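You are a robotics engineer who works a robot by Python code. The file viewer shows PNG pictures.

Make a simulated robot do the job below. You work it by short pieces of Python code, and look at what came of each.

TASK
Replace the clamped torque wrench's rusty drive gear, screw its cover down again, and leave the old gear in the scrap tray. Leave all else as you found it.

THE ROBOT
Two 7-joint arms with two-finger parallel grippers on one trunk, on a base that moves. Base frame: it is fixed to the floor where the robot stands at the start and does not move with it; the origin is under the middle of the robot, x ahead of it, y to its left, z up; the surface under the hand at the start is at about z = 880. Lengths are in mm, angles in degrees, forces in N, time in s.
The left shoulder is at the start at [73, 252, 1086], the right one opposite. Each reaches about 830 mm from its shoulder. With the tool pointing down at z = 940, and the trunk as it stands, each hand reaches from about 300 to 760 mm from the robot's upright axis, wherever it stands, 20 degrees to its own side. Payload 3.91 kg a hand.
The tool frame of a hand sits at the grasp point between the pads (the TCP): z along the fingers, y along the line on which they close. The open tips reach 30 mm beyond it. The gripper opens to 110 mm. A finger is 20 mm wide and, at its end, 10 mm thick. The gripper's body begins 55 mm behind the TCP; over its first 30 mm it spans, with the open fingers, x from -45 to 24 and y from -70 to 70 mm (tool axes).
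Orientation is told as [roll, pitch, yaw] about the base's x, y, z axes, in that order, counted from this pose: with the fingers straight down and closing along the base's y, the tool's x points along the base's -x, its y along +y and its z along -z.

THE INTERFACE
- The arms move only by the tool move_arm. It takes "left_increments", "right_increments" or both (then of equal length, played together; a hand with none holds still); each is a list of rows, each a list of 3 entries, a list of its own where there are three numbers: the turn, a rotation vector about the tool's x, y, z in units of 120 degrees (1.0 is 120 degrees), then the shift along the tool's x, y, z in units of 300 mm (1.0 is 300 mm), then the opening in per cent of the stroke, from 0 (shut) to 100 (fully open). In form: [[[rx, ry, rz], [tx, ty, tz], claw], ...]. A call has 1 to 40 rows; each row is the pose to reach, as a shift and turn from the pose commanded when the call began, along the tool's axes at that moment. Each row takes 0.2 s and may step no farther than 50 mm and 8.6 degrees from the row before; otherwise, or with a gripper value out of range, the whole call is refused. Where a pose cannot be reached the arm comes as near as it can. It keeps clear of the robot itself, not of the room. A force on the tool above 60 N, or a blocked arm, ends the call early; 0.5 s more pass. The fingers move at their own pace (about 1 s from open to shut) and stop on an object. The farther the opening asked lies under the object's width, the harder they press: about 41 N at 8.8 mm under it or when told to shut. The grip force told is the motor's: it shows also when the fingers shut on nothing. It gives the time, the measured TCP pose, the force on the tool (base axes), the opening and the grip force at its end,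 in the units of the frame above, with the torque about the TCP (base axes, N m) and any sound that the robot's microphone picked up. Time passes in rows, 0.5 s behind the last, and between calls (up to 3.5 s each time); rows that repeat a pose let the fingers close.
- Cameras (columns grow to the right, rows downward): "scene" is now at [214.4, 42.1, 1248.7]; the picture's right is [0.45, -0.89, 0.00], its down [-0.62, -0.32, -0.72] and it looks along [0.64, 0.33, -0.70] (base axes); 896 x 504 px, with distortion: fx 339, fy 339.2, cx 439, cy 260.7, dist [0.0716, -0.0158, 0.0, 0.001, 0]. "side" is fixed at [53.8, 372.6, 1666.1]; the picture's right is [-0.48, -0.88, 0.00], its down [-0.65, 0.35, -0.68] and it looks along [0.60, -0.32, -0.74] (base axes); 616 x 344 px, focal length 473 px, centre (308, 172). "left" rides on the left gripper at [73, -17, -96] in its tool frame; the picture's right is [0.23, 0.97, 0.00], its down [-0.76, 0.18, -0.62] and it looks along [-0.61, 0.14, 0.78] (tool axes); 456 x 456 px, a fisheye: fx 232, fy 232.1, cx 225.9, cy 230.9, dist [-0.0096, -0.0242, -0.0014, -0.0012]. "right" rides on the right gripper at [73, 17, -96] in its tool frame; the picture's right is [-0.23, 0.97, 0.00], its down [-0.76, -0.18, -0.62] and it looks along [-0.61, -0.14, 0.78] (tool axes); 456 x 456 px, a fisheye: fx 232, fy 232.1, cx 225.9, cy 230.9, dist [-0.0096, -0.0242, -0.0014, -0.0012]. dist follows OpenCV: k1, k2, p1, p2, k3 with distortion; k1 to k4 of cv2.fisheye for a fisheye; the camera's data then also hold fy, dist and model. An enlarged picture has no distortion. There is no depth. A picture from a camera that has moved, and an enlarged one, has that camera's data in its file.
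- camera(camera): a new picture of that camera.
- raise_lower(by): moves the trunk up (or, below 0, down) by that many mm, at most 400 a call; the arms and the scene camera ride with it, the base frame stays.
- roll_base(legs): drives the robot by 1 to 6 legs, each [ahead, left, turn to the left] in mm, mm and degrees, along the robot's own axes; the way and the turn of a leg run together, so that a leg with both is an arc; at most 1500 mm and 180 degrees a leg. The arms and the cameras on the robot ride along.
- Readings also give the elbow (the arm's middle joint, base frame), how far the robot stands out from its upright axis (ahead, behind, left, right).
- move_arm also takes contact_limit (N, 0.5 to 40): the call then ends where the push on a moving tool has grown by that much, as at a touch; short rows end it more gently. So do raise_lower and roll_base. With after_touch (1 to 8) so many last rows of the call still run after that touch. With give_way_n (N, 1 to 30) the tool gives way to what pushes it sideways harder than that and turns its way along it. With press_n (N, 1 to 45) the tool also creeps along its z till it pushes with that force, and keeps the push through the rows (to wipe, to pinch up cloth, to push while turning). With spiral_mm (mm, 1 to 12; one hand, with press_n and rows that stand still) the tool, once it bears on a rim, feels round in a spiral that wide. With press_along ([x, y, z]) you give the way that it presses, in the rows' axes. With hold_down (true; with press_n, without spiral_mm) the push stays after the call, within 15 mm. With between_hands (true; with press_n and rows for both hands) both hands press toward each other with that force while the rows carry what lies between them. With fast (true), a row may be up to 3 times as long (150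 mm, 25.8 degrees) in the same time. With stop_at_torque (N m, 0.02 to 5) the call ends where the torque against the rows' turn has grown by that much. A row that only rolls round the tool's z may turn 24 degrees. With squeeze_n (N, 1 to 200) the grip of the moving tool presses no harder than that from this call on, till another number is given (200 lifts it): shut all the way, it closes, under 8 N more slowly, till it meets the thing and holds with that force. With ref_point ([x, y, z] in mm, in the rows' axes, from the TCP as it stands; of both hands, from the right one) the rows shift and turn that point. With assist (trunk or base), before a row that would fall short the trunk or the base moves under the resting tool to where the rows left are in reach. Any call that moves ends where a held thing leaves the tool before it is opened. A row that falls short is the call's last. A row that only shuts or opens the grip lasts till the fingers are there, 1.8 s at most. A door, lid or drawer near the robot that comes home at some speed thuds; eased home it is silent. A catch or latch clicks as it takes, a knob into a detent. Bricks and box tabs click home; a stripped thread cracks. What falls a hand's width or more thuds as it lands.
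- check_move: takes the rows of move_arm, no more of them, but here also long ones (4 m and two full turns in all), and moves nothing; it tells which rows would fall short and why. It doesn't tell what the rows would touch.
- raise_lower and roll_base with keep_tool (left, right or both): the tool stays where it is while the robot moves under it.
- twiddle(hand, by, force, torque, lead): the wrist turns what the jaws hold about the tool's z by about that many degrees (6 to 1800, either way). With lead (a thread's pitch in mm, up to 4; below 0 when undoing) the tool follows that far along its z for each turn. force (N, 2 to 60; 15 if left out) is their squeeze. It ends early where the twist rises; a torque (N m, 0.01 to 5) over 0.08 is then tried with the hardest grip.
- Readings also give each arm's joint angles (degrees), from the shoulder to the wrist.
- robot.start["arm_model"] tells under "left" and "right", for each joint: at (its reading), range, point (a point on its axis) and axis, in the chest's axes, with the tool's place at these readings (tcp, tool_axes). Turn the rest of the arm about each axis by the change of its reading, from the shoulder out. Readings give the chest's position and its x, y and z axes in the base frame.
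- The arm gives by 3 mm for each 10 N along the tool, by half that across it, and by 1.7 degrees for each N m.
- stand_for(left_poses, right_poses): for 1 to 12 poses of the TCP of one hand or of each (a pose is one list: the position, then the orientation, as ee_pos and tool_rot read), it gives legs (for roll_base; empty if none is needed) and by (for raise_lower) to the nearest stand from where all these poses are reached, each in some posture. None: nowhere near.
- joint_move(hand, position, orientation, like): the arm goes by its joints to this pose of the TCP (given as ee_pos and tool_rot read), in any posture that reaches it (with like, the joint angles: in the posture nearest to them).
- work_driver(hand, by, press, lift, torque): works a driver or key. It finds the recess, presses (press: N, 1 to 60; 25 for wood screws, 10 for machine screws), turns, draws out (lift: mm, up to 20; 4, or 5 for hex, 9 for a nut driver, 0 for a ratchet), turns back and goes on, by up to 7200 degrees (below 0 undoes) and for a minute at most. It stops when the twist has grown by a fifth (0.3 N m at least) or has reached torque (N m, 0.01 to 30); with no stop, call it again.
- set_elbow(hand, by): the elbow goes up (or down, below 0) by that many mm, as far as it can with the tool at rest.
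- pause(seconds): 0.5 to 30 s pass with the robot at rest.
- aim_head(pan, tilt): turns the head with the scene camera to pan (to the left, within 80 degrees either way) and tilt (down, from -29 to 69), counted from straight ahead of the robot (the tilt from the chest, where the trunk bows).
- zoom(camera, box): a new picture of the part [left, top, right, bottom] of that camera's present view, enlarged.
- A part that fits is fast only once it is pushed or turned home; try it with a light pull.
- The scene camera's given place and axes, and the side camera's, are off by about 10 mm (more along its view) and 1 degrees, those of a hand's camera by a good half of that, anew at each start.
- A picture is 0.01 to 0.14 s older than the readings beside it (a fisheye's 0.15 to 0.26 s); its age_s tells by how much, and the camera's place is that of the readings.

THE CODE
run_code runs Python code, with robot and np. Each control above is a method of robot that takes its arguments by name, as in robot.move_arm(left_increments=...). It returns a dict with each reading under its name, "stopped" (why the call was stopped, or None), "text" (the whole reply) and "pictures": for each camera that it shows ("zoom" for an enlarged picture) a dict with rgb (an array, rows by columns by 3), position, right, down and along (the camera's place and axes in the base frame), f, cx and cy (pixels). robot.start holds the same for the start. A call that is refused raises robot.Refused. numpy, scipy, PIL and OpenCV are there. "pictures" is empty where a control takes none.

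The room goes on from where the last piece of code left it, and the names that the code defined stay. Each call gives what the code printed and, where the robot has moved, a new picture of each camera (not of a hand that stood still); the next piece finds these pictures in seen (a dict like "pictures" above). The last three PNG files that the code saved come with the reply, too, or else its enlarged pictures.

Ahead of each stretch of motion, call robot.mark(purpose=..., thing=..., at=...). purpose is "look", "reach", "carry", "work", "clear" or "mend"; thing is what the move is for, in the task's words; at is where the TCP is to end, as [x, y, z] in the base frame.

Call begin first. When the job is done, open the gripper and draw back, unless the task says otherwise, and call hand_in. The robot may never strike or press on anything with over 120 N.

Request:
begin()

```text
The code runs in /workdir/runs/start0.
time_s: 0.0
left_ee_pos: [357.9, 340.3, 1142.6]
left_tool_rot: [0.0, -0.1, 0.1]
left_force: [-0.2, -0.3, 0.6]
left_ft_torque: [0.01, 0.01, 0.04]
left_grip_width: 109.9
left_grip_force: 0.1
left_joint angles: [29.7, 126.3, 28.4, 117.0, 134.0, -93.3, 38.2]
left_elbow: [104.6, 510.8, 1291.0]
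right_ee_pos: [426.7, -67.8, 1075.6]
right_tool_rot: [0.0, 0.0, -0.1]
right_force: [0.4, 0.3, -0.2]
right_ft_torque: [0.03, -0.01, 0.01]
right_grip_width: 110.2
right_grip_force: 0.0
right_joint angles: [129.8, 21.9, -68.7, 105.1, -74.5, 111.1, -92.1]
right_elbow: [387.4, -348.3, 1148.6]
trunk travel left (down, up): [-350.0, 164.0]
robot x, y, heading: [2.9, -0.6, -0.0]
stands out: [479.0, 306.0, 593.0, 417.0]
chest position: [55.1, -0.1, 1097.6]
chest axes: [[0.8595, 0.0, -0.5112], [0.0, 1.0, 0.0], [0.5112, 0.0, 0.8595]]
head pan, tilt: [27.0, 44.3]
at 0 s; pictures: scene, right, left, side
```

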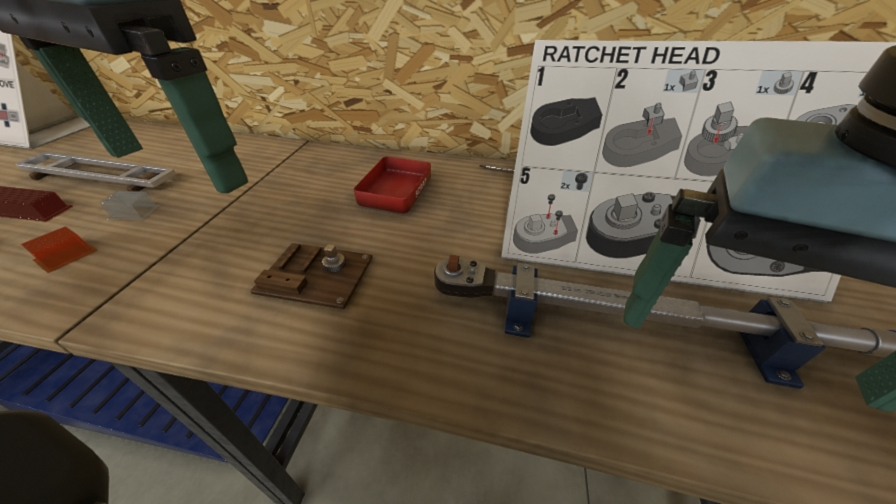

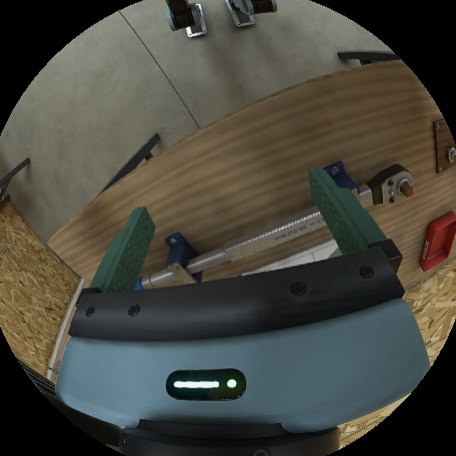

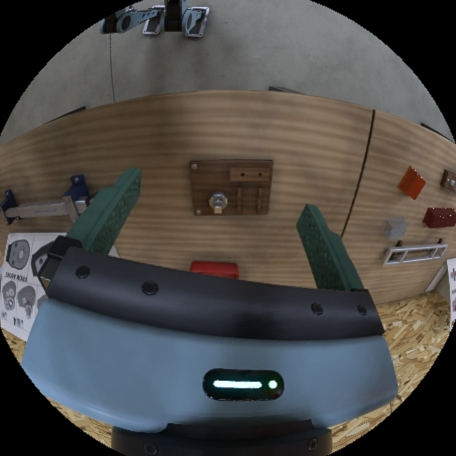

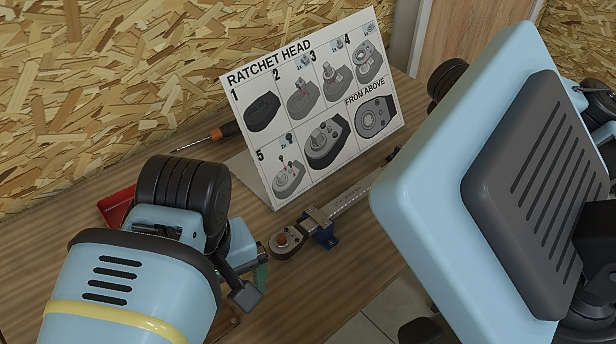

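```python
import json
from PIL import Image
print({k:(v if k not in('pictures',) else list(v.keys())) for k,v in robot.start.items()})
for k,p in robot.start['pictures'].items():
    print(k,{a:b for a,b in p.items() if a!='rgb'})
z1=robot.zoom(camera='side',box=[210,0,420,215])
z2=robot.zoom(camera='scene',box=[420,230,560,340])
z3=robot.zoom(camera='scene',box=[240,220,390,320])
print(z1['text'])
```

```text
{'stopped': None, 'text': 'time_s: 0.0\nleft_ee_pos: [357.9, 340.3, 1142.6]\nleft_tool_rot: [0.0, -0.1, 0.1]\nleft_force: [-0.2, -0.3, 0.6]\nleft_ft_torque: [0.01, 0.01, 0.04]\nleft_grip_width: 109.9\nleft_grip_force: 0.1\nleft_joint angles: [29.7, 126.3, 28.4, 117.0, 134.0, -93.3, 38.2]\nleft_elbow: [104.6, 510.8, 1291.0]\nright_ee_pos: [426.7, -67.8, 1075.6]\nright_tool_rot: [0.0, 0.0, -0.1]\nright_force: [0.4, 0.3, -0.2]\nright_ft_torque: [0.03, -0.01, 0.01]\nright_grip_width: 110.2\nright_grip_force: 0.0\nright_joint angles: [129.8, 21.9, -68.7, 105.1, -74.5, 111.1, -92.1]\nright_elbow: [387.4, -348.3, 1148.6]\ntrunk travel left (down, up): [-350.0, 164.0]\nrobot x, y, heading: [2.9, -0.6, -0.0]\nstands out: [479.0, 306.0, 593.0, 417.0]\nchest position: [55.1, -0.1, 1097.6]\nchest axes: [[0.8595, 0.0, -0.5112], [0.0, 1.0, 0.0], [0.5112, 0.0, 0.8595]]\nhead pan, tilt: [27.0, 44.3]', 'time_s': 0.0, 'left_ee_pos': [357.9, 340.3, 1142.6], 'left_tool_rot': [0.0, -0.1, 0.1], 'left_force': [-0.2, -0.3, 0.6], 'left_ft_torque': [0.01, 0.01, 0.04], 'left_grip_width': 109.9, 'left_grip_force': 0.1, 'left_joint angles': [29.7, 126.3, 28.4, 117.0, 134.0, -93.3, 38.2], 'left_elbow': [104.6, 510.8, 1291.0], 'right_ee_pos': [426.7, -67.8, 1075.6], 'right_tool_rot': [0.0, 0.0, -0.1], 'right_force': [0.4, 0.3, -0.2], 'right_ft_torque': [0.03, -0.01, 0.01], 'right_grip_width': 110.2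, 'right_grip_force': 0.0, 'right_joint angles': [129.8, 21.9, -68.7, 105.1, -74.5, 111.1, -92.1], 'right_elbow': [387.4, -348.3, 1148.6], 'trunk travel left (down, up)': [-350.0, 164.0], 'robot x, y, heading': [2.9, -0.6, -0.0], 'stands out': [479.0, 306.0, 593.0, 417.0], 'chest position': [55.1, -0.1, 1097.6], 'chest axes': [[0.8595, 0.0, -0.5112], [0.0, 1.0, 0.0], [0.5112, 0.0, 0.8595]], 'head pan, tilt': [27.0, 44.3], 'pictures': ['scene', 'right', 'left', 'side'], 'arm_model': {'left': {'at': [29.67, 126.29, 28.38, 117.02, 134.0, -93.26, 38.23], 'range': [[-66.0, 170.0], [-23.0, 147.0], [-147.0, 147.0], [2.0, 144.0], [-164.0, 164.0], [-115.0, 115.0], [-172.0, 172.0]], 'point': [[20.0, 182.0, 0.0], [20.0, 252.0, 0.0], [-9.2, 332.5, 51.3], [-60.2, 511.8, 194.2], [3.2, 468.9, 262.7], [138.0, 340.0, 356.9], [166.1, 340.0, 309.7]], 'axis': [[0.0, -1.0, 0.0], [0.8689, 0.0, 0.4949], [0.2929, -0.8061, -0.5142], [0.7641, 0.5207, -0.3809], [-0.6451, 0.6168, -0.4509], [-0.5309, -0.7863, -0.3161], [-0.5119, 0.0003, 0.859]], 'slides': [False, False, False, False, False, False, False], 'tcp': [235.2, 340.0, 193.7], 'tool_axes': [[-0.859, -0.0013, -0.5119], [-0.001, 1.0, -0.0009], [0.5119, -0.0003, -0.859]]}, 'right': {'at': [129.78, 21.85, -68.71, 105.1, -74.5, 111.14, -92.15], 'range': [[-66.0, 170.0], [-23.0, 147.0], [-147.0, 147.0], [2.0, 144.0], [-164.0, 164.0], [-115.0, 115.0], [-172.0, 172.0]], 'point': [[20.0, -182.0, 0.0], [20.0, -252.0, 0.0], [91.2, -289.2, 59.3], [258.4, -349.9, 212.7], [264.3, -262.4, 266.1], [232.4, -67.7, 334.8], [260.5, -67.7, 287.5]], 'axis': [[0.0, -1.0, 0.0], [0.6398, 0.0, -0.7685], [0.7133, -0.3723, 0.5938], [-0.7, -0.337, 0.6296], [-0.1528, 0.9319, 0.329], [-0.8592, 0.0392, -0.5101], [0.5105, 0.0002, -0.8599]], 'slides': [False, False, False, False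, False, False, False], 'tcp': [329.4, -67.6, 171.5], 'tool_axes': [[-0.8599, 0.0017, -0.5105], [0.0014, 1.0, 0.0011], [0.5105, 0.0002, -0.8599]]}}}
scene {'position': array([ 214.4,   42.1, 1248.7]), 'right': array([ 0.4544, -0.8908,  0.    ]), 'down': array([-0.6219, -0.3172, -0.7159]), 'along': array([ 0.6378,  0.3253, -0.6982]), 'f': 339.0, 'cx': 439.0, 'cy': 260.7, 'fy': 339.2, 'dist': array([ 0.0716, -0.0158,  0.    ,  0.001 ,  0.    ]), 'model': 'radial', 'age_s': 0.097}
right {'position': array([ 354.2,  -50.1, 1169.8]), 'right': array([ 0.2275,  0.9737, -0.001 ]), 'down': array([ 0.762 , -0.1774,  0.6228]), 'along': array([ 0.6063, -0.1425, -0.7824]), 'f': 232.0, 'cx': 225.9, 'cy': 230.9, 'fy': 232.1, 'dist': array([-0.0096, -0.0242, -0.0014, -0.0012]), 'model': 'fisheye', 'age_s': 0.243}
left {'position': array([ 284.7,  324.1, 1237.6]), 'right': array([-2.278e-01,  9.738e-01, -7.000e-04]), 'down': array([0.7603, 0.1782, 0.6245]), 'along': array([ 0.6083,  0.1417, -0.7809]), 'f': 232.0, 'cx': 225.9, 'cy': 230.9, 'fy': 232.1, 'dist': array([-0.0096, -0.0242, -0.0014, -0.0012]), 'model': 'fisheye', 'age_s': 0.161}
side {'position': array([  53.8,  372.6, 1666.1]), 'right': array([-0.4762, -0.8793,  0.    ]), 'down': array([-0.6472,  0.3505, -0.6769]), 'along': array([ 0.5953, -0.3224, -0.736 ]), 'f': 472.6, 'cx': 308.0, 'cy': 172.0, 'age_s': 0.118}
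1.60 times; it has an f, cx and cy of its own
at 0 s; pictures: 002_zoom.png, 003_zoom.png, 004_zoom.png
```

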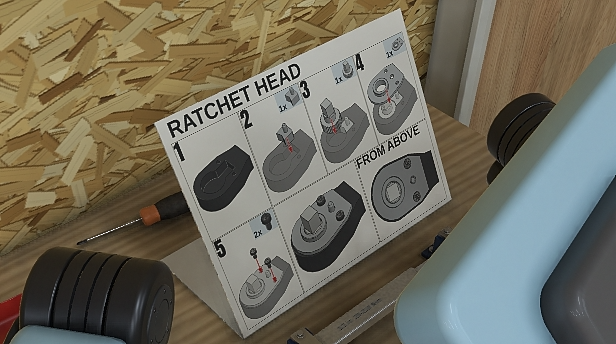

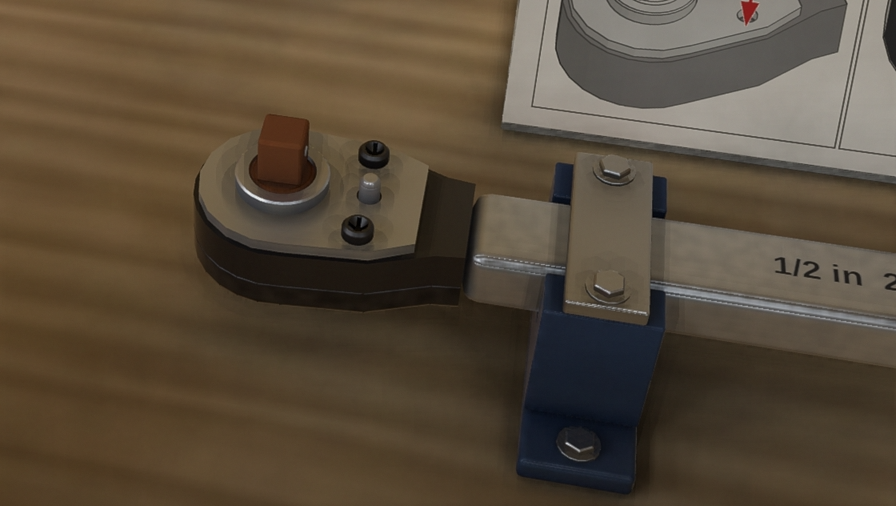

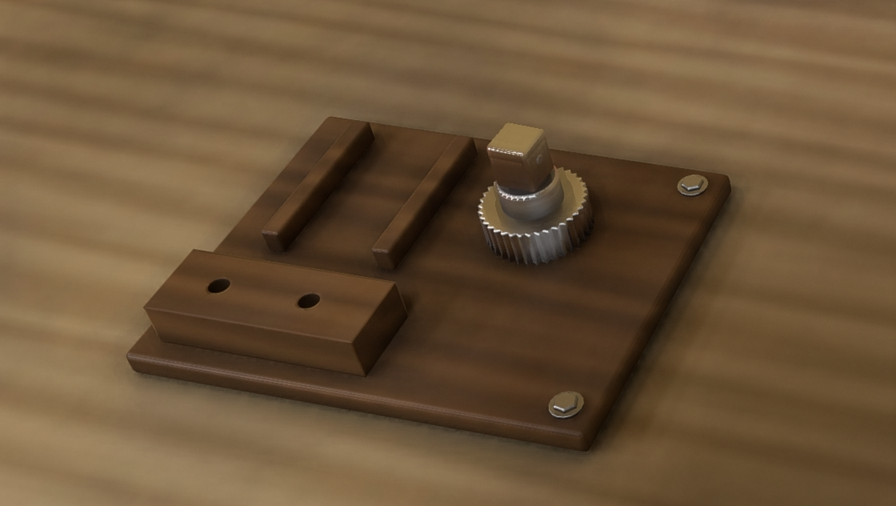

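```python
Z={'sheet_side':z1['pictures']['zoom'],'head':z2['pictures']['zoom'],'board':z3['pictures']['zoom']}
Z['sheet1']=robot.zoom(camera='scene',box=[500,40,840,230])['pictures']['zoom']
Z['sheet2']=robot.zoom(camera='scene',box=[495,150,720,280])['pictures']['zoom']
Z['drv']=robot.zoom(camera='side',box=[150,100,270,170])['pictures']['zoom']
```

```text
at 0 s; pictures: 005_zoom.png, 006_zoom.png, 007_zoom.png
```

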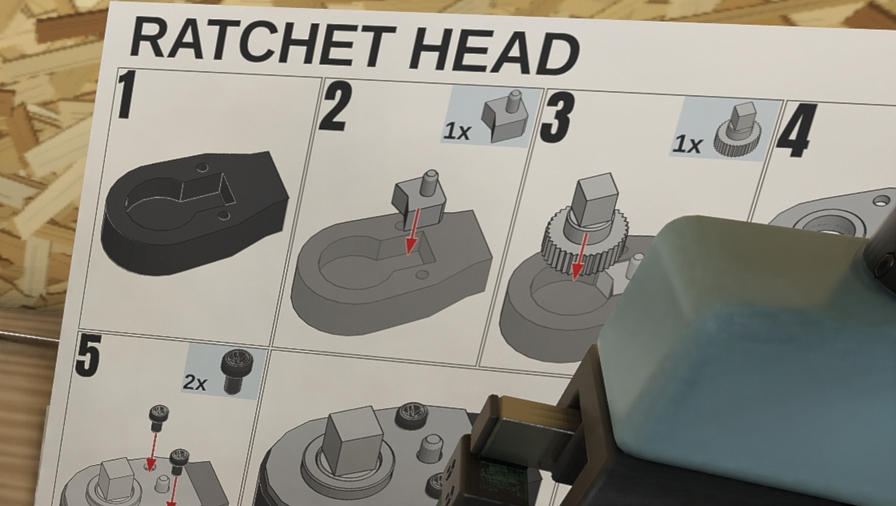

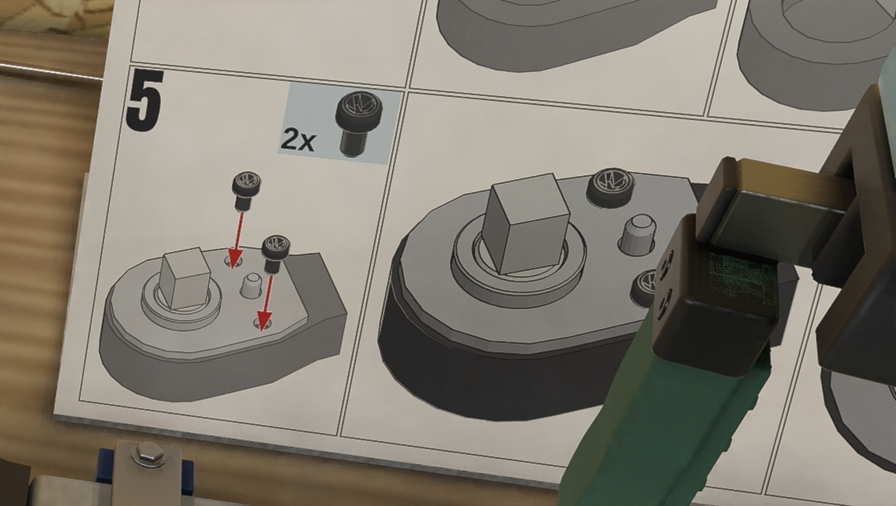

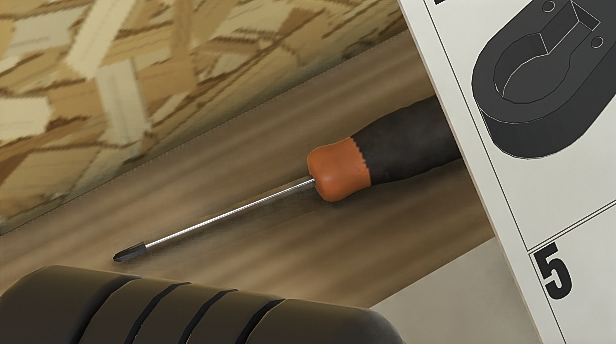

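```python
Z['sh3']=robot.zoom(camera='side',box=[300,20,410,95])['pictures']['zoom']
Z['sh4']=robot.zoom(camera='side',box=[300,85,410,175])['pictures']['zoom']
Z['tray']=robot.zoom(camera='scene',box=[340,130,540,230])['pictures']['zoom']
```

```text
at 0 s; pictures: 008_zoom.png, 009_zoom.png, 010_zoom.png
```

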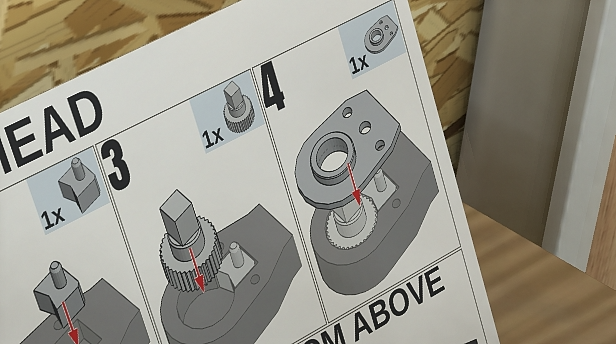

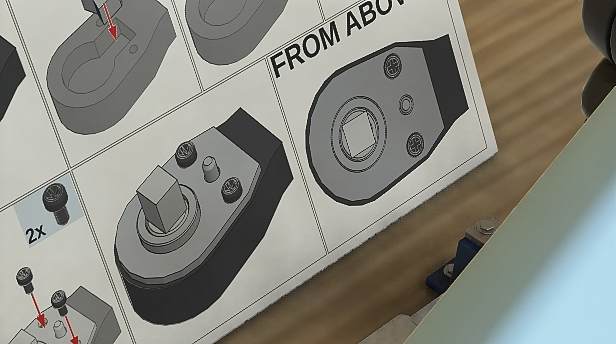

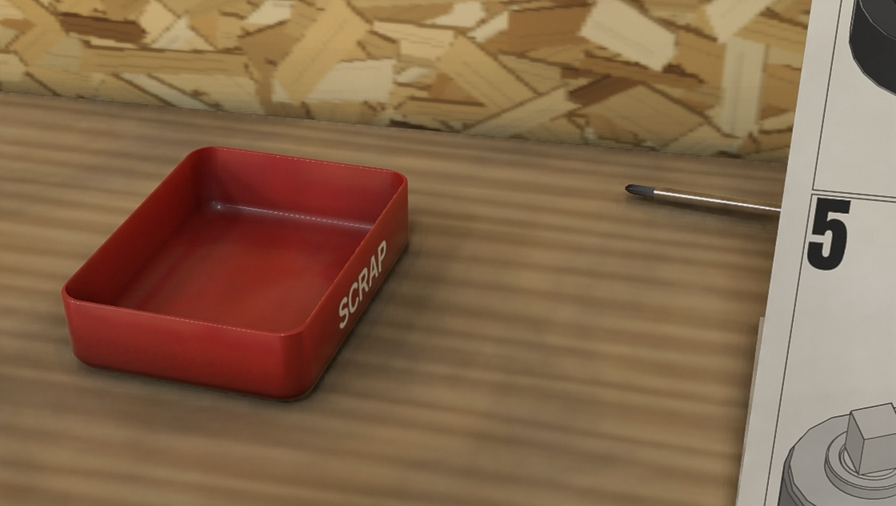

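```python
import cv2
from scipy.spatial.transform import Rotation as Rot
np.set_printoptions(precision=2,suppress=True,linewidth=150)
def ray(p,u,v):
    f=p['f'];fy=p.get('fy',f)
    K=np.array([[f,0,p['cx']],[0,fy,p['cy']],[0,0,1.]])
    m=p.get('model')
    if m=='fisheye':
        xd=(u-p['cx'])/f; yd=(v-p['cy'])/fy; td=np.hypot(xd,yd); k=p['dist']; t=td
        for i in range(30):
            t=td/(1+k[0]*t**2+k[1]*t**4+k[2]*t**6+k[3]*t**8)
        d=np.array([np.sin(t)*xd/max(td,1e-9),np.sin(t)*yd/max(td,1e-9),np.cos(t)])
    elif m=='radial':
        x=cv2.undistortPointsIter(np.array([[[u,v]]],float),K,np.array(p['dist'],float),None,None,(3,100,1e-9))[0,0]
        d=np.array([x[0],x[1],1.])
    else:
        d=np.array([(u-p['cx'])/f,(v-p['cy'])/fy,1.])
    w=d[0]*np.array(p['right'])+d[1]*np.array(p['down'])+d[2]*np.array(p['along'])
    return np.array(p['position'],float),w/np.linalg.norm(w)
def proj(p,X):
    X=np.array(X,float)-p['position']
    d=np.array([X@p['right'],X@p['down'],X@p['along']])
    f=p['f'];fy=p.get('fy',f);m=p.get('model')
    if m=='fisheye':
        r=np.hypot(d[0],d[1]);t=np.arctan2(r,d[2]);k=p['dist']
        td=t*(1+k[0]*t**2+k[1]*t**4+k[2]*t**6+k[3]*t**8)
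        x,y=d[0]/r*td,d[1]/r*td
    elif m=='radial':
        x,y=d[0]/d[2],d[1]/d[2];k1,k2,p1,p2,k3=p['dist'];r2=x*x+y*y;s=1+k1*r2+k2*r2**2+k3*r2**3
        x,y=x*s+2*p1*x*y+p2*(r2+2*x*x),y*s+p1*(r2+2*y*y)+2*p2*x*y
    else: x,y=d[0]/d[2],d[1]/d[2]
    return np.array([p['cx']+f*x,p['cy']+fy*y])
def onz(p,u,v,z):
    o,d=ray(p,u,v);return o+d*(z-o[2])/d[2]
def tri(*obs):
    A=np.zeros((3,3));b=np.zeros(3);R=[]
    for p,u,v in obs:
        o,d=ray(p,u,v);M=np.eye(3)-np.outer(d,d);A+=M;b+=M@o;R.append((o,M))
    X=np.linalg.solve(A,b)
    return X,np.array([np.linalg.norm(M@(X-o)) for o,M in R])
S0=robot.start['pictures']
print({a:b for a,b in Z['head'].items() if a!='rgb'})
Z['head_side']=robot.zoom(camera='side',box=[255,205,345,265])['pictures']['zoom']
Z['head_r']=robot.zoom(camera='right',box=[340,140,440,240])['pictures']['zoom']
Z['board_l']=robot.zoom(camera='left',box=[180,140,280,240])['pictures']['zoom']
```

```text
{'position': array([ 214.4,   42.1, 1248.7]), 'right': array([ 0.45, -0.89,  0.  ]), 'down': array([-0.62, -0.32, -0.72]), 'along': array([ 0.64,  0.33, -0.7 ]), 'f': 1563.5, 'cx': 215.4, 'cy': 141.4, 'age_s': 0.097}
at 0 s; pictures: 011_zoom.png, 012_zoom.png, 013_zoom.png
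```

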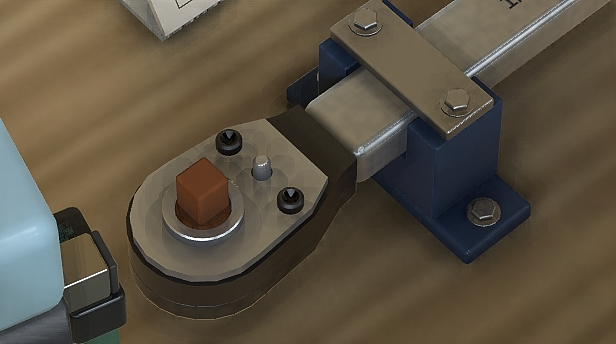

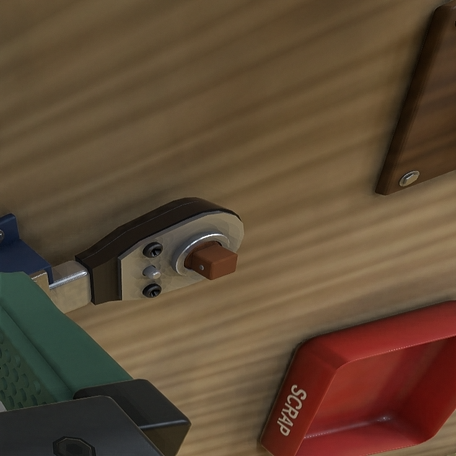

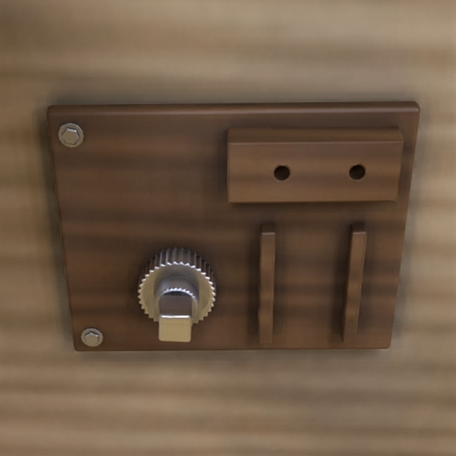

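```python
H,Hs,Hr,B,Bl=Z['head'],Z['head_side'],Z['head_r'],Z['board'],Z['board_l']
for n,a,b,c in [('screw far',(374,149),(229,137),(152,291)),('screw near',(357,225),(291,196),(152,249)),('pin',(370,179),(262,160),(155,272)),('sq',(284,132),(203,177),(224,262))]:
    print(n,tri((H,*a),(Hs,*b),(Hr,*c)),tri((H,*a),(Hr,*c))[0],tri((H,*a),(Hs,*b))[0])
for n,a,b in [('hole1',(308,301),(282,173)),('hole2',(218,286),(357,172)),('gear top',(516,139),(175,329)),('bolt1',(566,403),(70,135)),('bolt2',(692,183),(92,338)),('cornerNL',(127,356),(420,105)),('cornerNR',(586,437),(47,108))]:
    print(n,tri((B,*a),(Bl,*b)))
print('tip',tri((Z['tray'],626,189),(Z['drv'],113,259)))
for n,uv in [('tip',(113,259)),('neck',(313,180)),('orange end',(362,162)),('last',(450,125))]:
    print(n,onz(Z['drv'],*uv,890))
for uv in [(65,292),(205,148),(405,175),(295,332)]: print('tray',onz(Z['tray'],*uv,905))
print('sheet bl',tri((H,503,127),(Hs,163,38)))
print('sheet tl',tri((Z['sheet1'],110,2),(Z['sheet_side'],155,122)))
print('sheet br',onz(Z['sheet_side'],453,205,880),onz(S0['scene'],831,300,880))
print('wall',onz(Z['tray'],100,98,880),onz(Z['tray'],780,160,880),onz(Z['drv'],0,236,880),onz(Z['drv'],405,30,880))
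print('front edge',onz(S0['scene'],70,345,880),onz(S0['scene'],700,490,880))
```

```text
screw far (array([540.6 , 154.99, 922.73]), array([7.61, 3.03, 4.99])) [535.3  152.23 926.51] [547.02 153.58 911.47]
screw near (array([510.32, 147.37, 921.59]), array([7.37, 3.07, 4.71])) [506.47 145.48 924.1 ] [515.81 145.89 910.97]
pin (array([524.9 , 150.28, 925.77]), array([7.29, 3.18, 4.59])) [519.33 147.21 930.04] [531.57 148.76 914.35]
sq (array([517.61, 174.77, 940.32]), array([7.17, 4.08, 3.87])) [512.1  171.61 943.7 ] [523.8  173.85 930.35]
hole1 (array([424.74, 389.02, 885.92]), array([10.87, 10.87]))
hole2 (array([417.6 , 416.62, 885.84]), array([11.18, 11.18]))
gear top (array([488.3 , 361.13, 909.48]), array([10., 10.]))
bolt1 (array([435.15, 308.05, 872.3 ]), array([9.95, 9.95]))
bolt2 (array([525.04, 330.52, 873.48]), array([9.88, 9.88]))
cornerNL (array([394.  , 436.4 , 867.63]), array([10.89, 10.89]))
cornerNR (array([429.19, 297.73, 868.29]), array([9.1, 9.1]))
tip (array([916.67, 285.26, 851.67]), array([9.05, 9.05]))
tip [886.97 284.38 890.  ]
neck [893.46 182.15 890.  ]
orange end [894.19 156.41 890.  ]
last [898.77 107.82 890.  ]
tray [625.75 426.48 905.  ]
tray [755.19 443.45 905.  ]
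tray [775.11 348.   905.  ]
tray [643.75 327.42 905.  ]
sheet bl (array([642.71, 136.42, 846.8 ]), array([4.39, 4.39]))
sheet tl (array([ 773.69,  173.95, 1132.99]), array([5.14, 5.14]))
sheet br [ 704.27 -254.03  880.  ] [ 719.42 -278.8   880.  ]
wall [815.48 552.44 880.  ] [913.78 211.56 880.  ] [938.91 326.43 880.  ] [990.33  96.14 880.  ]
front edge [224.54 539.22 880.  ] [ 396.21 -125.95  880.  ]
at 0 s; pictures: none, as the robot has not moved
```

```python
Z['l_top']=robot.zoom(camera='left',box=[70,0,290,160])['pictures']['zoom']
Z['r_top']=robot.zoom(camera='right',box=[110,0,330,160])['pictures']['zoom']
Z['s_low']=robot.zoom(camera='scene',box=[0,300,400,504])['pictures']['zoom']
print(robot.stand_for(left_poses=[[915,160,885,0,0,-76]]))
print([m for m in dir(robot) if not m.startswith('_')])
```

```text
{'stopped': None, 'text': 'legs: [[225.0, -75.0, 0.0], [0.0, 0.0, -30.0]]\nby: 0.0', 'legs': [[225.0, -75.0, 0.0], [0.0, 0.0, -30.0]], 'by': 0.0, 'pictures': {}}
['Refused', 'start']
at 0 s; pictures: scene, side, 014_zoom.png, 015_zoom.png, 016_zoom.png
```

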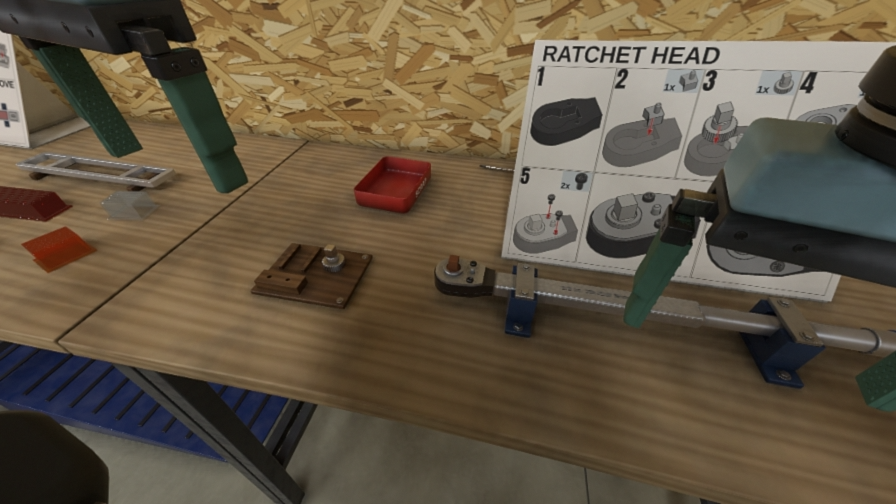

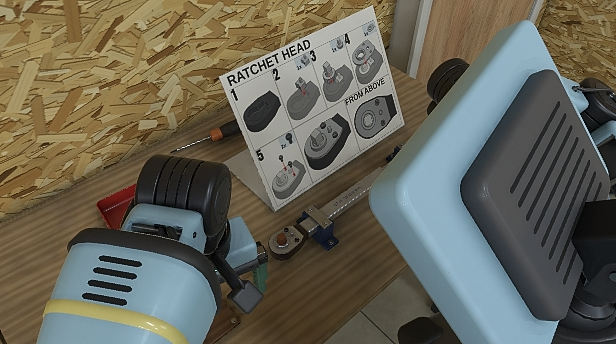

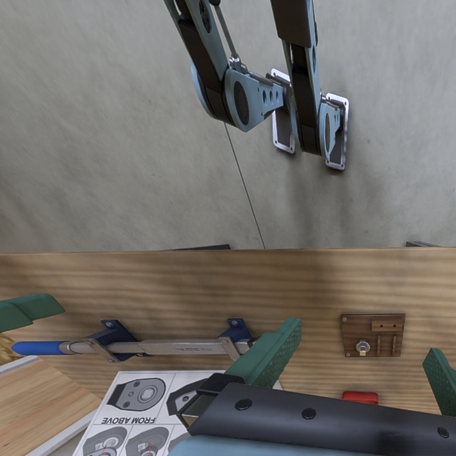

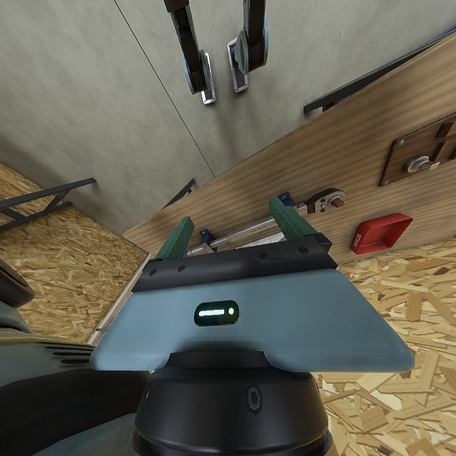

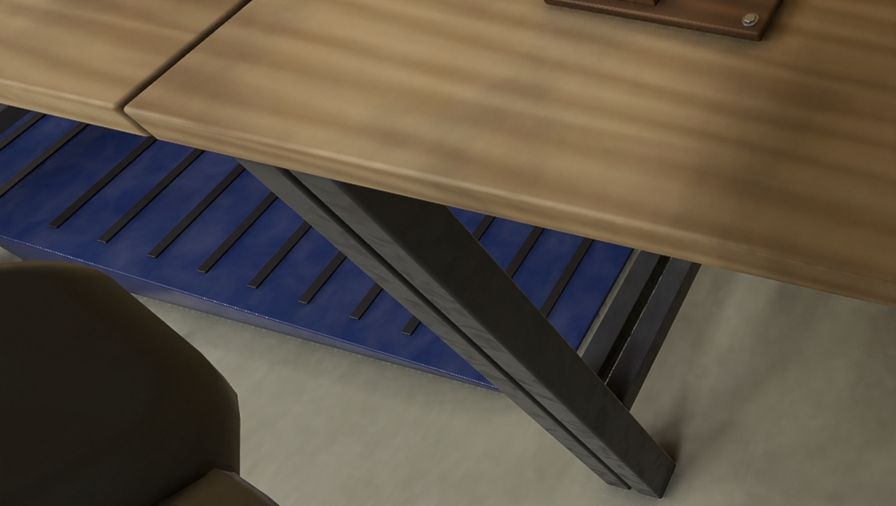

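```python
Z['l_clamp']=robot.zoom(camera='left',box=[0,150,110,260])['pictures']['zoom']
Z['r_clamp2']=robot.zoom(camera='right',box=[130,210,230,310])['pictures']['zoom']
Z['s_clamp2']=robot.zoom(camera='scene',box=[690,270,896,400])['pictures']['zoom']
```

```text
at 0 s; pictures: 019_zoom.png, 020_zoom.png, 021_zoom.png
```

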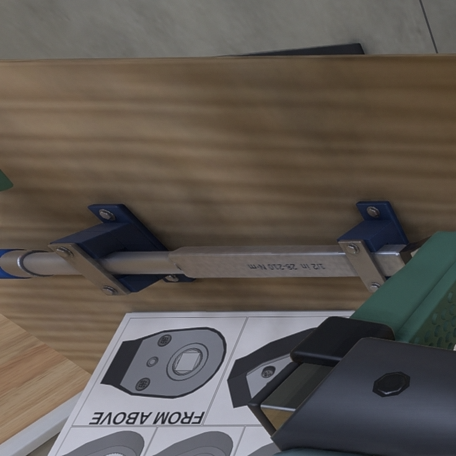

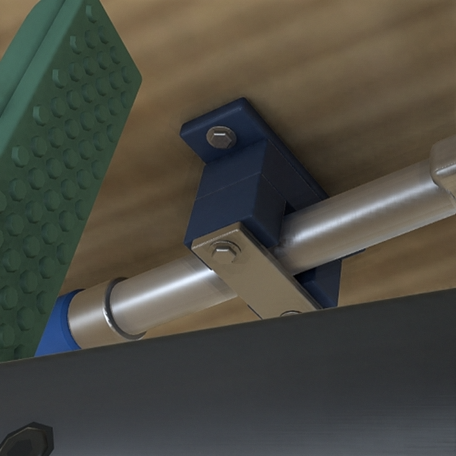

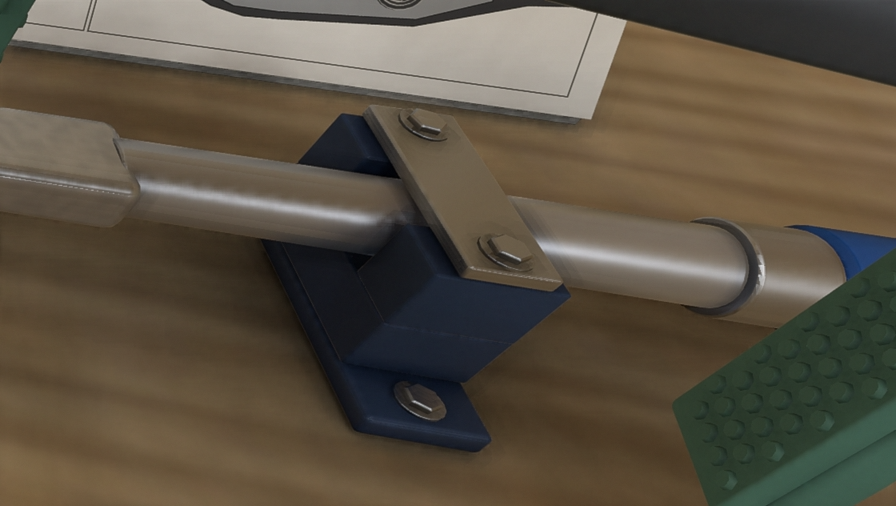

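```python
Z['r_board']=robot.zoom(camera='right',box=[380,90,456,200])['pictures']['zoom']
Z['l_right']=robot.zoom(camera='left',box=[330,110,456,280])['pictures']['zoom']
Z['s_left']=robot.zoom(camera='scene',box=[0,110,300,290])['pictures']['zoom']
```

```text
at 0 s; pictures: 022_zoom.png, 023_zoom.png, 024_zoom.png
```

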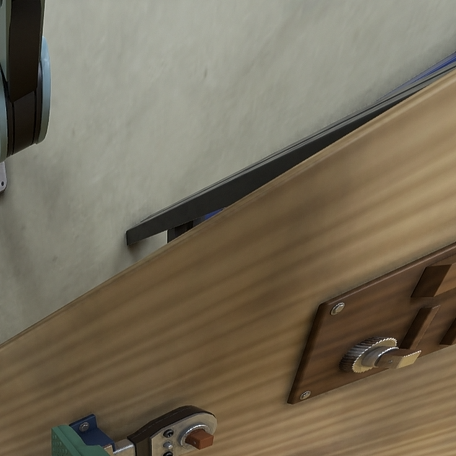

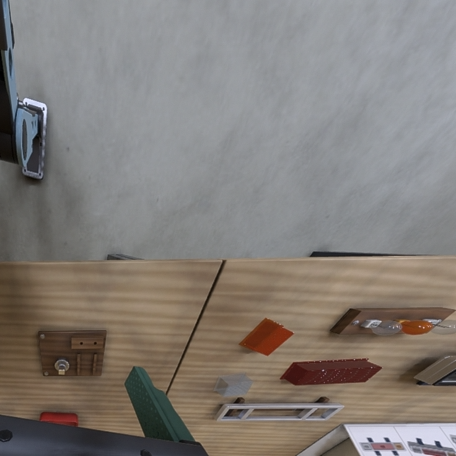

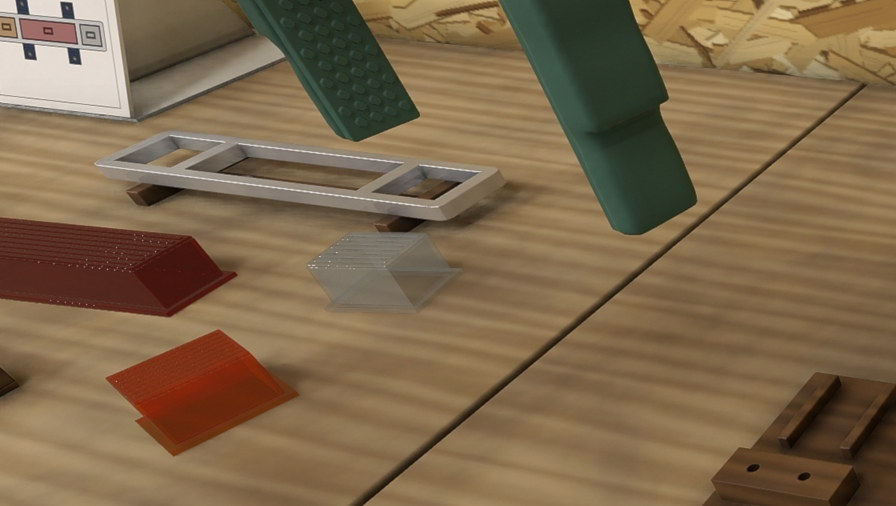

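```python
from scipy.optimize import least_squares
def axes(p): return np.array([p['right'],p['down'],p['along']],float).T
def tag(p,cam,parent):
    p['cam']=cam; p['PR']=axes(parent); return p
camof={'sheet_side':'side','head':'scene','board':'scene','sheet1':'scene','sheet2':'scene','drv':'side','sh3':'side','sh4':'side','tray':'scene','head_side':'side','head_r':'right','board_l':'left','l_top':'left','r_top':'right','s_low':'scene','l_clamp':'left','r_clamp2':'right','s_clamp2':'scene','r_board':'right','l_right':'left','s_left':'scene'}
for k,c in camof.items(): tag(Z[k],c,S0[c])
for c in S0: Z['0'+c]=tag(S0[c],c,S0[c])
CAL={c:np.zeros(6) for c in ['scene','side','left','right']}
def cor(p,cal=None):
    if isinstance(p,str): p=Z[p]
    c=(cal or CAL)[p['cam']];PR=p['PR']
    dR=Rot.from_rotvec(PR@np.radians(c[3:])).as_matrix()
    q={k:v for k,v in p.items()}
    q['position']=np.array(p['position'])+PR@c[:3]
    for k in('right','down','along'): q[k]=dR@np.array(p[k])
    return q
OBS=[]
def ob(name,*l):
    for k,u,v,*s in l:
        global OBS
        OBS=[o for o in OBS if not(o[0]==name and o[1]==k)]
        OBS.append((name,k,u,v,s[0] if s else 1.5))
KNOWN={}
ob('sF',('head',374,149),('head_side',229,137),('head_r',152,291))
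ob('sN',('head',357,225),('head_side',291,196),('head_r',152,249))
ob('pin',('head',370,179),('head_side',262,160),('head_r',155,272))
ob('sq',('head',284,132),('head_side',203,177),('head_r',224,262))
ob('c1F',('head',615,164),('head_side',365,17),('l_clamp',375,287))
ob('c1N',('head',609,281),('head_side',457,98),('l_clamp',351,249))
ob('c1foot',('head',579,439),('head_side',484,209),('l_clamp',373,212),('r_board',85,426))
ob('c2N',('s_clamp2',509,246),('r_clamp2',225,254),('l_clamp',60,252))
ob('c2F',('s_clamp2',427,120),('l_clamp',108,291))
ob('c2foot',('s_clamp2',421,398),('r_clamp2',221,138),('l_clamp',106,214))
ob('h1',('board',308,301),('board_l',282,173))
ob('h2',('board',218,286),('board_l',357,172))
ob('gtop',('board',516,139),('board_l',175,329),('r_board',410,359,2))
ob('b1',('board',566,402),('board_l',70,135),('r_board',338,308))
ob('b2',('board',692,183),('board_l',92,338),('r_board',305,395))
ob('tip',('tray',626,189),('drv',113,259))
ob('shTL',('sheet1',110,2),('sheet_side',155,122))
ob('shBL',('head',503,124),('head_side',163,37,3))
ob('shBR',('s_clamp2',591,119),('sh4',497,150),('l_clamp',127,313))
ob('seam',('s_low',124,107,3),('l_right',224,261,2))
ob('lf1',('s_left',420,118,4)); KNOWN['lf1']=([367.9,395.3,1112.6],1.5)
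ob('rf1',('s_clamp2',673,405,4),('r_clamp2',142,77,4)); KNOWN['rf1']=([436.7,-122.9,1045.6],1.5)
PRI={'scene':[7,7,12,.7,.7,.7],'side':[7,7,12,.7,.7,.7],'left':[4,4,6,.4,.4,.4],'right':[4,4,6,.4,.4,.4]}
P={}
def BA(verbose=True,thr=3):
    names=sorted({o[0] for o in OBS});cams=list(CAL)
    x0=[CAL[c] for c in cams]
    for n in names:
        if n in P: x0.append(P[n])
        elif n in KNOWN: x0.append(np.array(KNOWN[n][0],float))
        else: x0.append(tri(*[(cor(o[1]),o[2],o[3]) for o in OBS if o[0]==n])[0])
    x0=np.concatenate(x0);nc=6*len(cams)
    def res(x):
        cal={c:x[6*i:6*i+6] for i,c in enumerate(cams)}
        pts={n:x[nc+3*i:nc+3*i+3] for i,n in enumerate(names)}
        C={k:cor(k,cal) for k in {o[1] for o in OBS}}
        r=[(proj(C[k],pts[n])-[u,v])/s for n,k,u,v,s in OBS]
        r+=[cal[c]/PRI[c] for c in cams]
        r+=[(pts[n]-KNOWN[n][0])/KNOWN[n][1] for n in KNOWN if n in pts]
        return np.concatenate(r)
    s=least_squares(res,x0,loss='soft_l1',f_scale=2,x_scale='jac')
    for i,c in enumerate(cams): CAL[c]=s.x[6*i:6*i+6]
    cov=np.sqrt(np.diag(np.linalg.pinv(s.jac.T@s.jac)))
    for i,n in enumerate(names): P[n]=s.x[nc+3*i:nc+3*i+3]
    if verbose:
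        for i,c in enumerate(cams): print(c,CAL[c],cov[6*i:6*i+6])
        for i,n in enumerate(names): print(n,P[n],cov[nc+3*i:nc+3*i+3])
    r=res(s.x)[:2*len(OBS)].reshape(-1,2)
    print('rms',np.sqrt((r**2).mean()))
    for o,e in zip(OBS,r):
        if np.linalg.norm(e)>thr/1.5: print('  big',o,e*o[4])
BA()
```

```text
scene [ 3.56 -4.61 13.38  1.72 -0.12  0.51] [2.56 2.01 1.51 0.34 0.28 0.21]
side [-4.73 -1.14  0.26  0.36  0.19 -1.21] [4.86 4.5  6.98 0.3  0.29 0.29]
left [-1.61  1.01 -3.98 -0.05  0.27 -0.46] [3.13 2.47 2.35 0.32 0.28 0.23]
right [ 0.02  2.17 -5.75  0.1  -0.34  0.94] [1.94 1.58 2.63 0.31 0.28 0.24]
b1 [439.23 306.32 889.9 ] [2.84 3.23 4.74]
b2 [528.29 329.34 888.89] [3.79 3.58 4.92]
c1F [566.29  90.98 935.99] [3.88 1.52 4.2 ]
c1N [521.59  79.72 936.22] [3.49 1.49 4.14]
c1foot [505.43  75.77 889.54] [3.35 1.51 4.61]
c2F [ 635.64 -178.95  936.04] [5.79 3.68 5.22]
c2N [ 589.24 -188.77  938.18] [5.16 3.77 5.12]
c2foot [ 575.06 -194.25  887.36] [4.96 3.9  5.87]
gtop [492.31 358.95 923.32] [3.43 3.87 4.49]
h1 [429.22 384.97 902.6 ] [2.87 4.22 4.73]
h2 [422.13 411.55 903.02] [2.87 4.62 4.81]
lf1 [ 367.45  395.32 1112.16] [1.4  1.48 1.41]
pin [526.81 150.06 938.83] [3.31 1.76 3.87]
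rf1 [ 436.66 -122.83 1045.28] [1.38 1.41 1.41]
sF [542.26 154.8  935.58] [3.46 1.79 3.93]
sN [511.92 147.16 935.4 ] [3.19 1.74 3.89]
seam [245.88 575.25 879.78] [ 2.87 10.73  8.29]
shBL [630.65 139.76 880.18] [4.83 1.87 5.2 ]
shBR [ 735.54 -269.92  880.14] [7.7  5.46 6.74]
shTL [ 774.83  176.34 1141.89] [6.9  2.45 3.26]
sq [520.08 174.03 952.74] [3.23 1.9  3.7 ]
tip [899.57 284.48 880.44] [8.59 3.59 6.54]
rms 0.3316008635293548
at 0 s; pictures: none, as the robot has not moved
```

```python
TH=np.radians(14.3);U=np.array([np.cos(TH),np.sin(TH),0]);V=np.array([-np.sin(TH),np.cos(TH),0]);EZ=np.array([0,0,1.])
def uv(X): X=np.array(X,float);return np.array([X@U,X@V,X[2]])
def xy(u,v,z): return U*u+V*v+EZ*z
for n in P: print(n,uv(P[n]))
D=cor('drv')
for n,p,z in [('tip',(113,259),883),('neck',(313,180),892),('orange end',(362,162),893),('last',(450,125),894),('o top',(352,137),893),('o bot',(371,185),893),('h top',(435,96),894),('h bot',(461,158),894),('flap corner',(368,307),881),('flap',(496,238),881)]:
    print(n,onz(D,*p,z),uv(onz(D,*p,z)))
for p in [(0,236),(405,30)]: print('wall',uv(onz(D,*p,880)))
for p in [(100,98),(780,160)]: print('wall',uv(onz(cor('tray'),*p,880)))
for p in [(65,292),(205,148),(405,175),(295,332)]: print('tray',uv(onz(cor('tray'),*p,908)))
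for p in [(78,362),(295,400)]: print('tray bottom',uv(onz(cor('tray'),*p,880)))
print('front edge',uv(onz(cor('s_low'),500,215,880)),uv(onz(cor('0scene'),700,486,880)))
print('leg foot',uv(onz(cor('s_low'),660,497,0)),uv(onz(cor('r_board'),128,243,0)), 'other leg',uv(onz(cor('0right'),158,135,0)))
print('toe',uv(onz(cor('l_top'),335,170,20)),uv(onz(cor('l_top'),285,153,20)))
print('drv shaft',tri((cor('tray'),780,211),(D,200,226)))
AM=robot.start['arm_model']
def fk_chest(h,q):
    m=AM[h];R=np.eye(3);t=np.zeros(3);pts=[]
    for i in range(7):
        a=np.array(m['axis'][i]);a=a/np.linalg.norm(a);p=np.array(m['point'][i])
        pts.append(R@p+t)
        Ri=Rot.from_rotvec(a*np.radians(q[i]-m['at'][i])).as_matrix()
        t=R@(p-Ri@p)+t;R=R@Ri
    return R@np.array(m['tcp'])+t,R@np.array(m['tool_axes']).T,np.array(pts)
R0=np.diag([-1.,1,-1])
def rpy2R(r): return Rot.from_euler('xyz',r,degrees=True).as_matrix()@R0
def R2rpy(R): return Rot.from_matrix(R@R0.T).as_euler('xyz',degrees=True)
st=robot.start
Cp=np.array(st['chest position']);CR=np.array(st['chest axes']).T
for h in('left','right'):
    p,R,pts=fk_chest(h,st[h+'_joint angles']);print(CR@p+Cp,R2rpy(CR@R),CR@pts[3]+Cp,CR@pts[5]+Cp)
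```

```text
b1 [501.28 188.34 889.9 ]
b2 [593.27 188.65 888.89]
c1F [571.21 -51.71 935.99]
c1N [525.12 -51.58 936.22]
c1foot [508.49 -51.42 889.54]
c2F [ 571.75 -330.41  936.04]
c2N [ 524.36 -328.47  938.18]
c2foot [ 509.27 -330.27  887.36]
gtop [565.71 226.22 923.32]
h1 [511.01 267.02 902.6 ]
h2 [510.71 294.54 903.02]
lf1 [ 453.71  292.31 1112.16]
pin [547.56  15.29 938.83]
rf1 [ 392.79 -226.88 1045.28]
sF [563.7   16.06 935.58]
sN [532.41  16.15 935.4 ]
seam [380.35 496.69 879.78]
shBL [645.63 -20.34 880.18]
shBR [ 646.08 -443.23  880.14]
shTL [ 794.37  -20.51 1141.89]
sq [546.95  40.18 952.74]
tip [941.96  53.47 880.44]
tip [897.15 284.61 883.  ] [939.65  54.2  883.  ]
neck [897.26 183.35 892.  ] [914.75 -43.96 892.  ]
orange end [897.74 157.78 893.  ] [908.9  -68.85 893.  ]
last [902.79 109.34 894.  ] [ 901.83 -117.03  894.  ]
o top [917.25 155.71 893.  ] [927.3  -75.67 893.  ]
o bot [880.2  159.72 893.  ] [892.38 -62.64 893.  ]
h top [926.67 107.82 894.  ] [ 924.59 -124.41  894.  ]
h bot [877.67 113.7  894.  ] [ 878.56 -106.61  894.  ]
flap corner [814.69 187.42 881.  ] [835.74 -19.62 881.  ]
flap [830.67 115.91 881.  ] [833.56 -92.85 881.  ]
wall [991.92  85.7  880.  ]
wall [ 992.25 -152.5   880.  ]
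wall [990.45 353.76 880.  ]
wall [989.87 -19.98 880.  ]
tray [748.85 267.67 908.  ]
tray [888.53 253.81 908.  ]
tray [880.59 152.04 908.  ]
tray [738.63 163.74 908.  ]
tray bottom [739.25 262.93 880.  ]
tray bottom [731.   163.62 880.  ]
front edge [368.82 258.56 880.  ] [ 376.56 -214.18  880.  ]
leg foot [405.63 465.39   0.  ] [444.47 468.02   0.  ] other leg [ 419.93 -581.35   -0.  ]
toe [128.48  84.08  20.  ] [  74.62 -136.51   20.  ]
drv shaft (array([950.26, 226.39, 849.23]), array([11.74, 11.74]))
[ 356.21  339.95 1144.17] [ 0.01 -0.07  0.05] [ 102.52  511.66 1295.36] [ 356.01  339.87 1334.13]
[ 426.05  -67.86 1076.82] [ 0.07  0.02 -0.2 ] [ 385.82 -350.28 1148.42] [ 426.08  -68.15 1266.76]
at 0 s; pictures: none, as the robot has not moved
```

```python
def zoom(key,cam,box,parent=None):
    r=robot.zoom(camera=cam,box=[float(b) for b in box]);p=r['pictures']['zoom']
    Z[key]=tag(p,cam,parent if parent is not None else CUR[cam]);return p
CUR=dict(S0)
zoom('s_rhand','scene',[600,30,896,330])
zoom('side_lhand','side',[110,140,310,344])
zoom('s_lhand','scene',[0,0,300,200])
# body outline in own camera: intersect with tool plane x=24
pr=cor('0right');Rt=rpy2R(st['right_tool_rot']);pt=np.array(st['right_ee_pos'])
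for px in [(76,290),(68,335),(55,392),(398,262),(406,300),(428,360),(135,430),(345,425)]:
    o,d=ray(pr,*px);o=Rt.T@(o-pt);d=Rt.T@d
    print(px,o+d*(24-o[0])/d[0],o+d*(30-o[0])/d[0])
```

```text
(76, 290) [ 24.   -57.22 -53.95] [ 30.   -48.25 -59.44]
(68, 335) [ 24.   -50.87 -75.3 ] [ 30.   -42.66 -78.25]
(55, 392) [ 24.   -49.8  -98.86] [ 30.   -41.72 -99.  ]
(398, 262) [ 24.    56.59 -64.81] [ 30.  52. -69.]
(406, 300) [ 24.    52.64 -77.39] [ 30.    48.51 -80.09]
(428, 360) [ 24.    52.57 -96.12] [ 30.    48.45 -96.59]
(135, 430) [  24.   -16.1 -101.7] [  30.    -12.04 -101.5 ]
(345, 425) [  24.     29.21 -102.36] [  30.     27.88 -102.08]
at 0 s; pictures: 025_zoom.png, 026_zoom.png, 027_zoom.png
```

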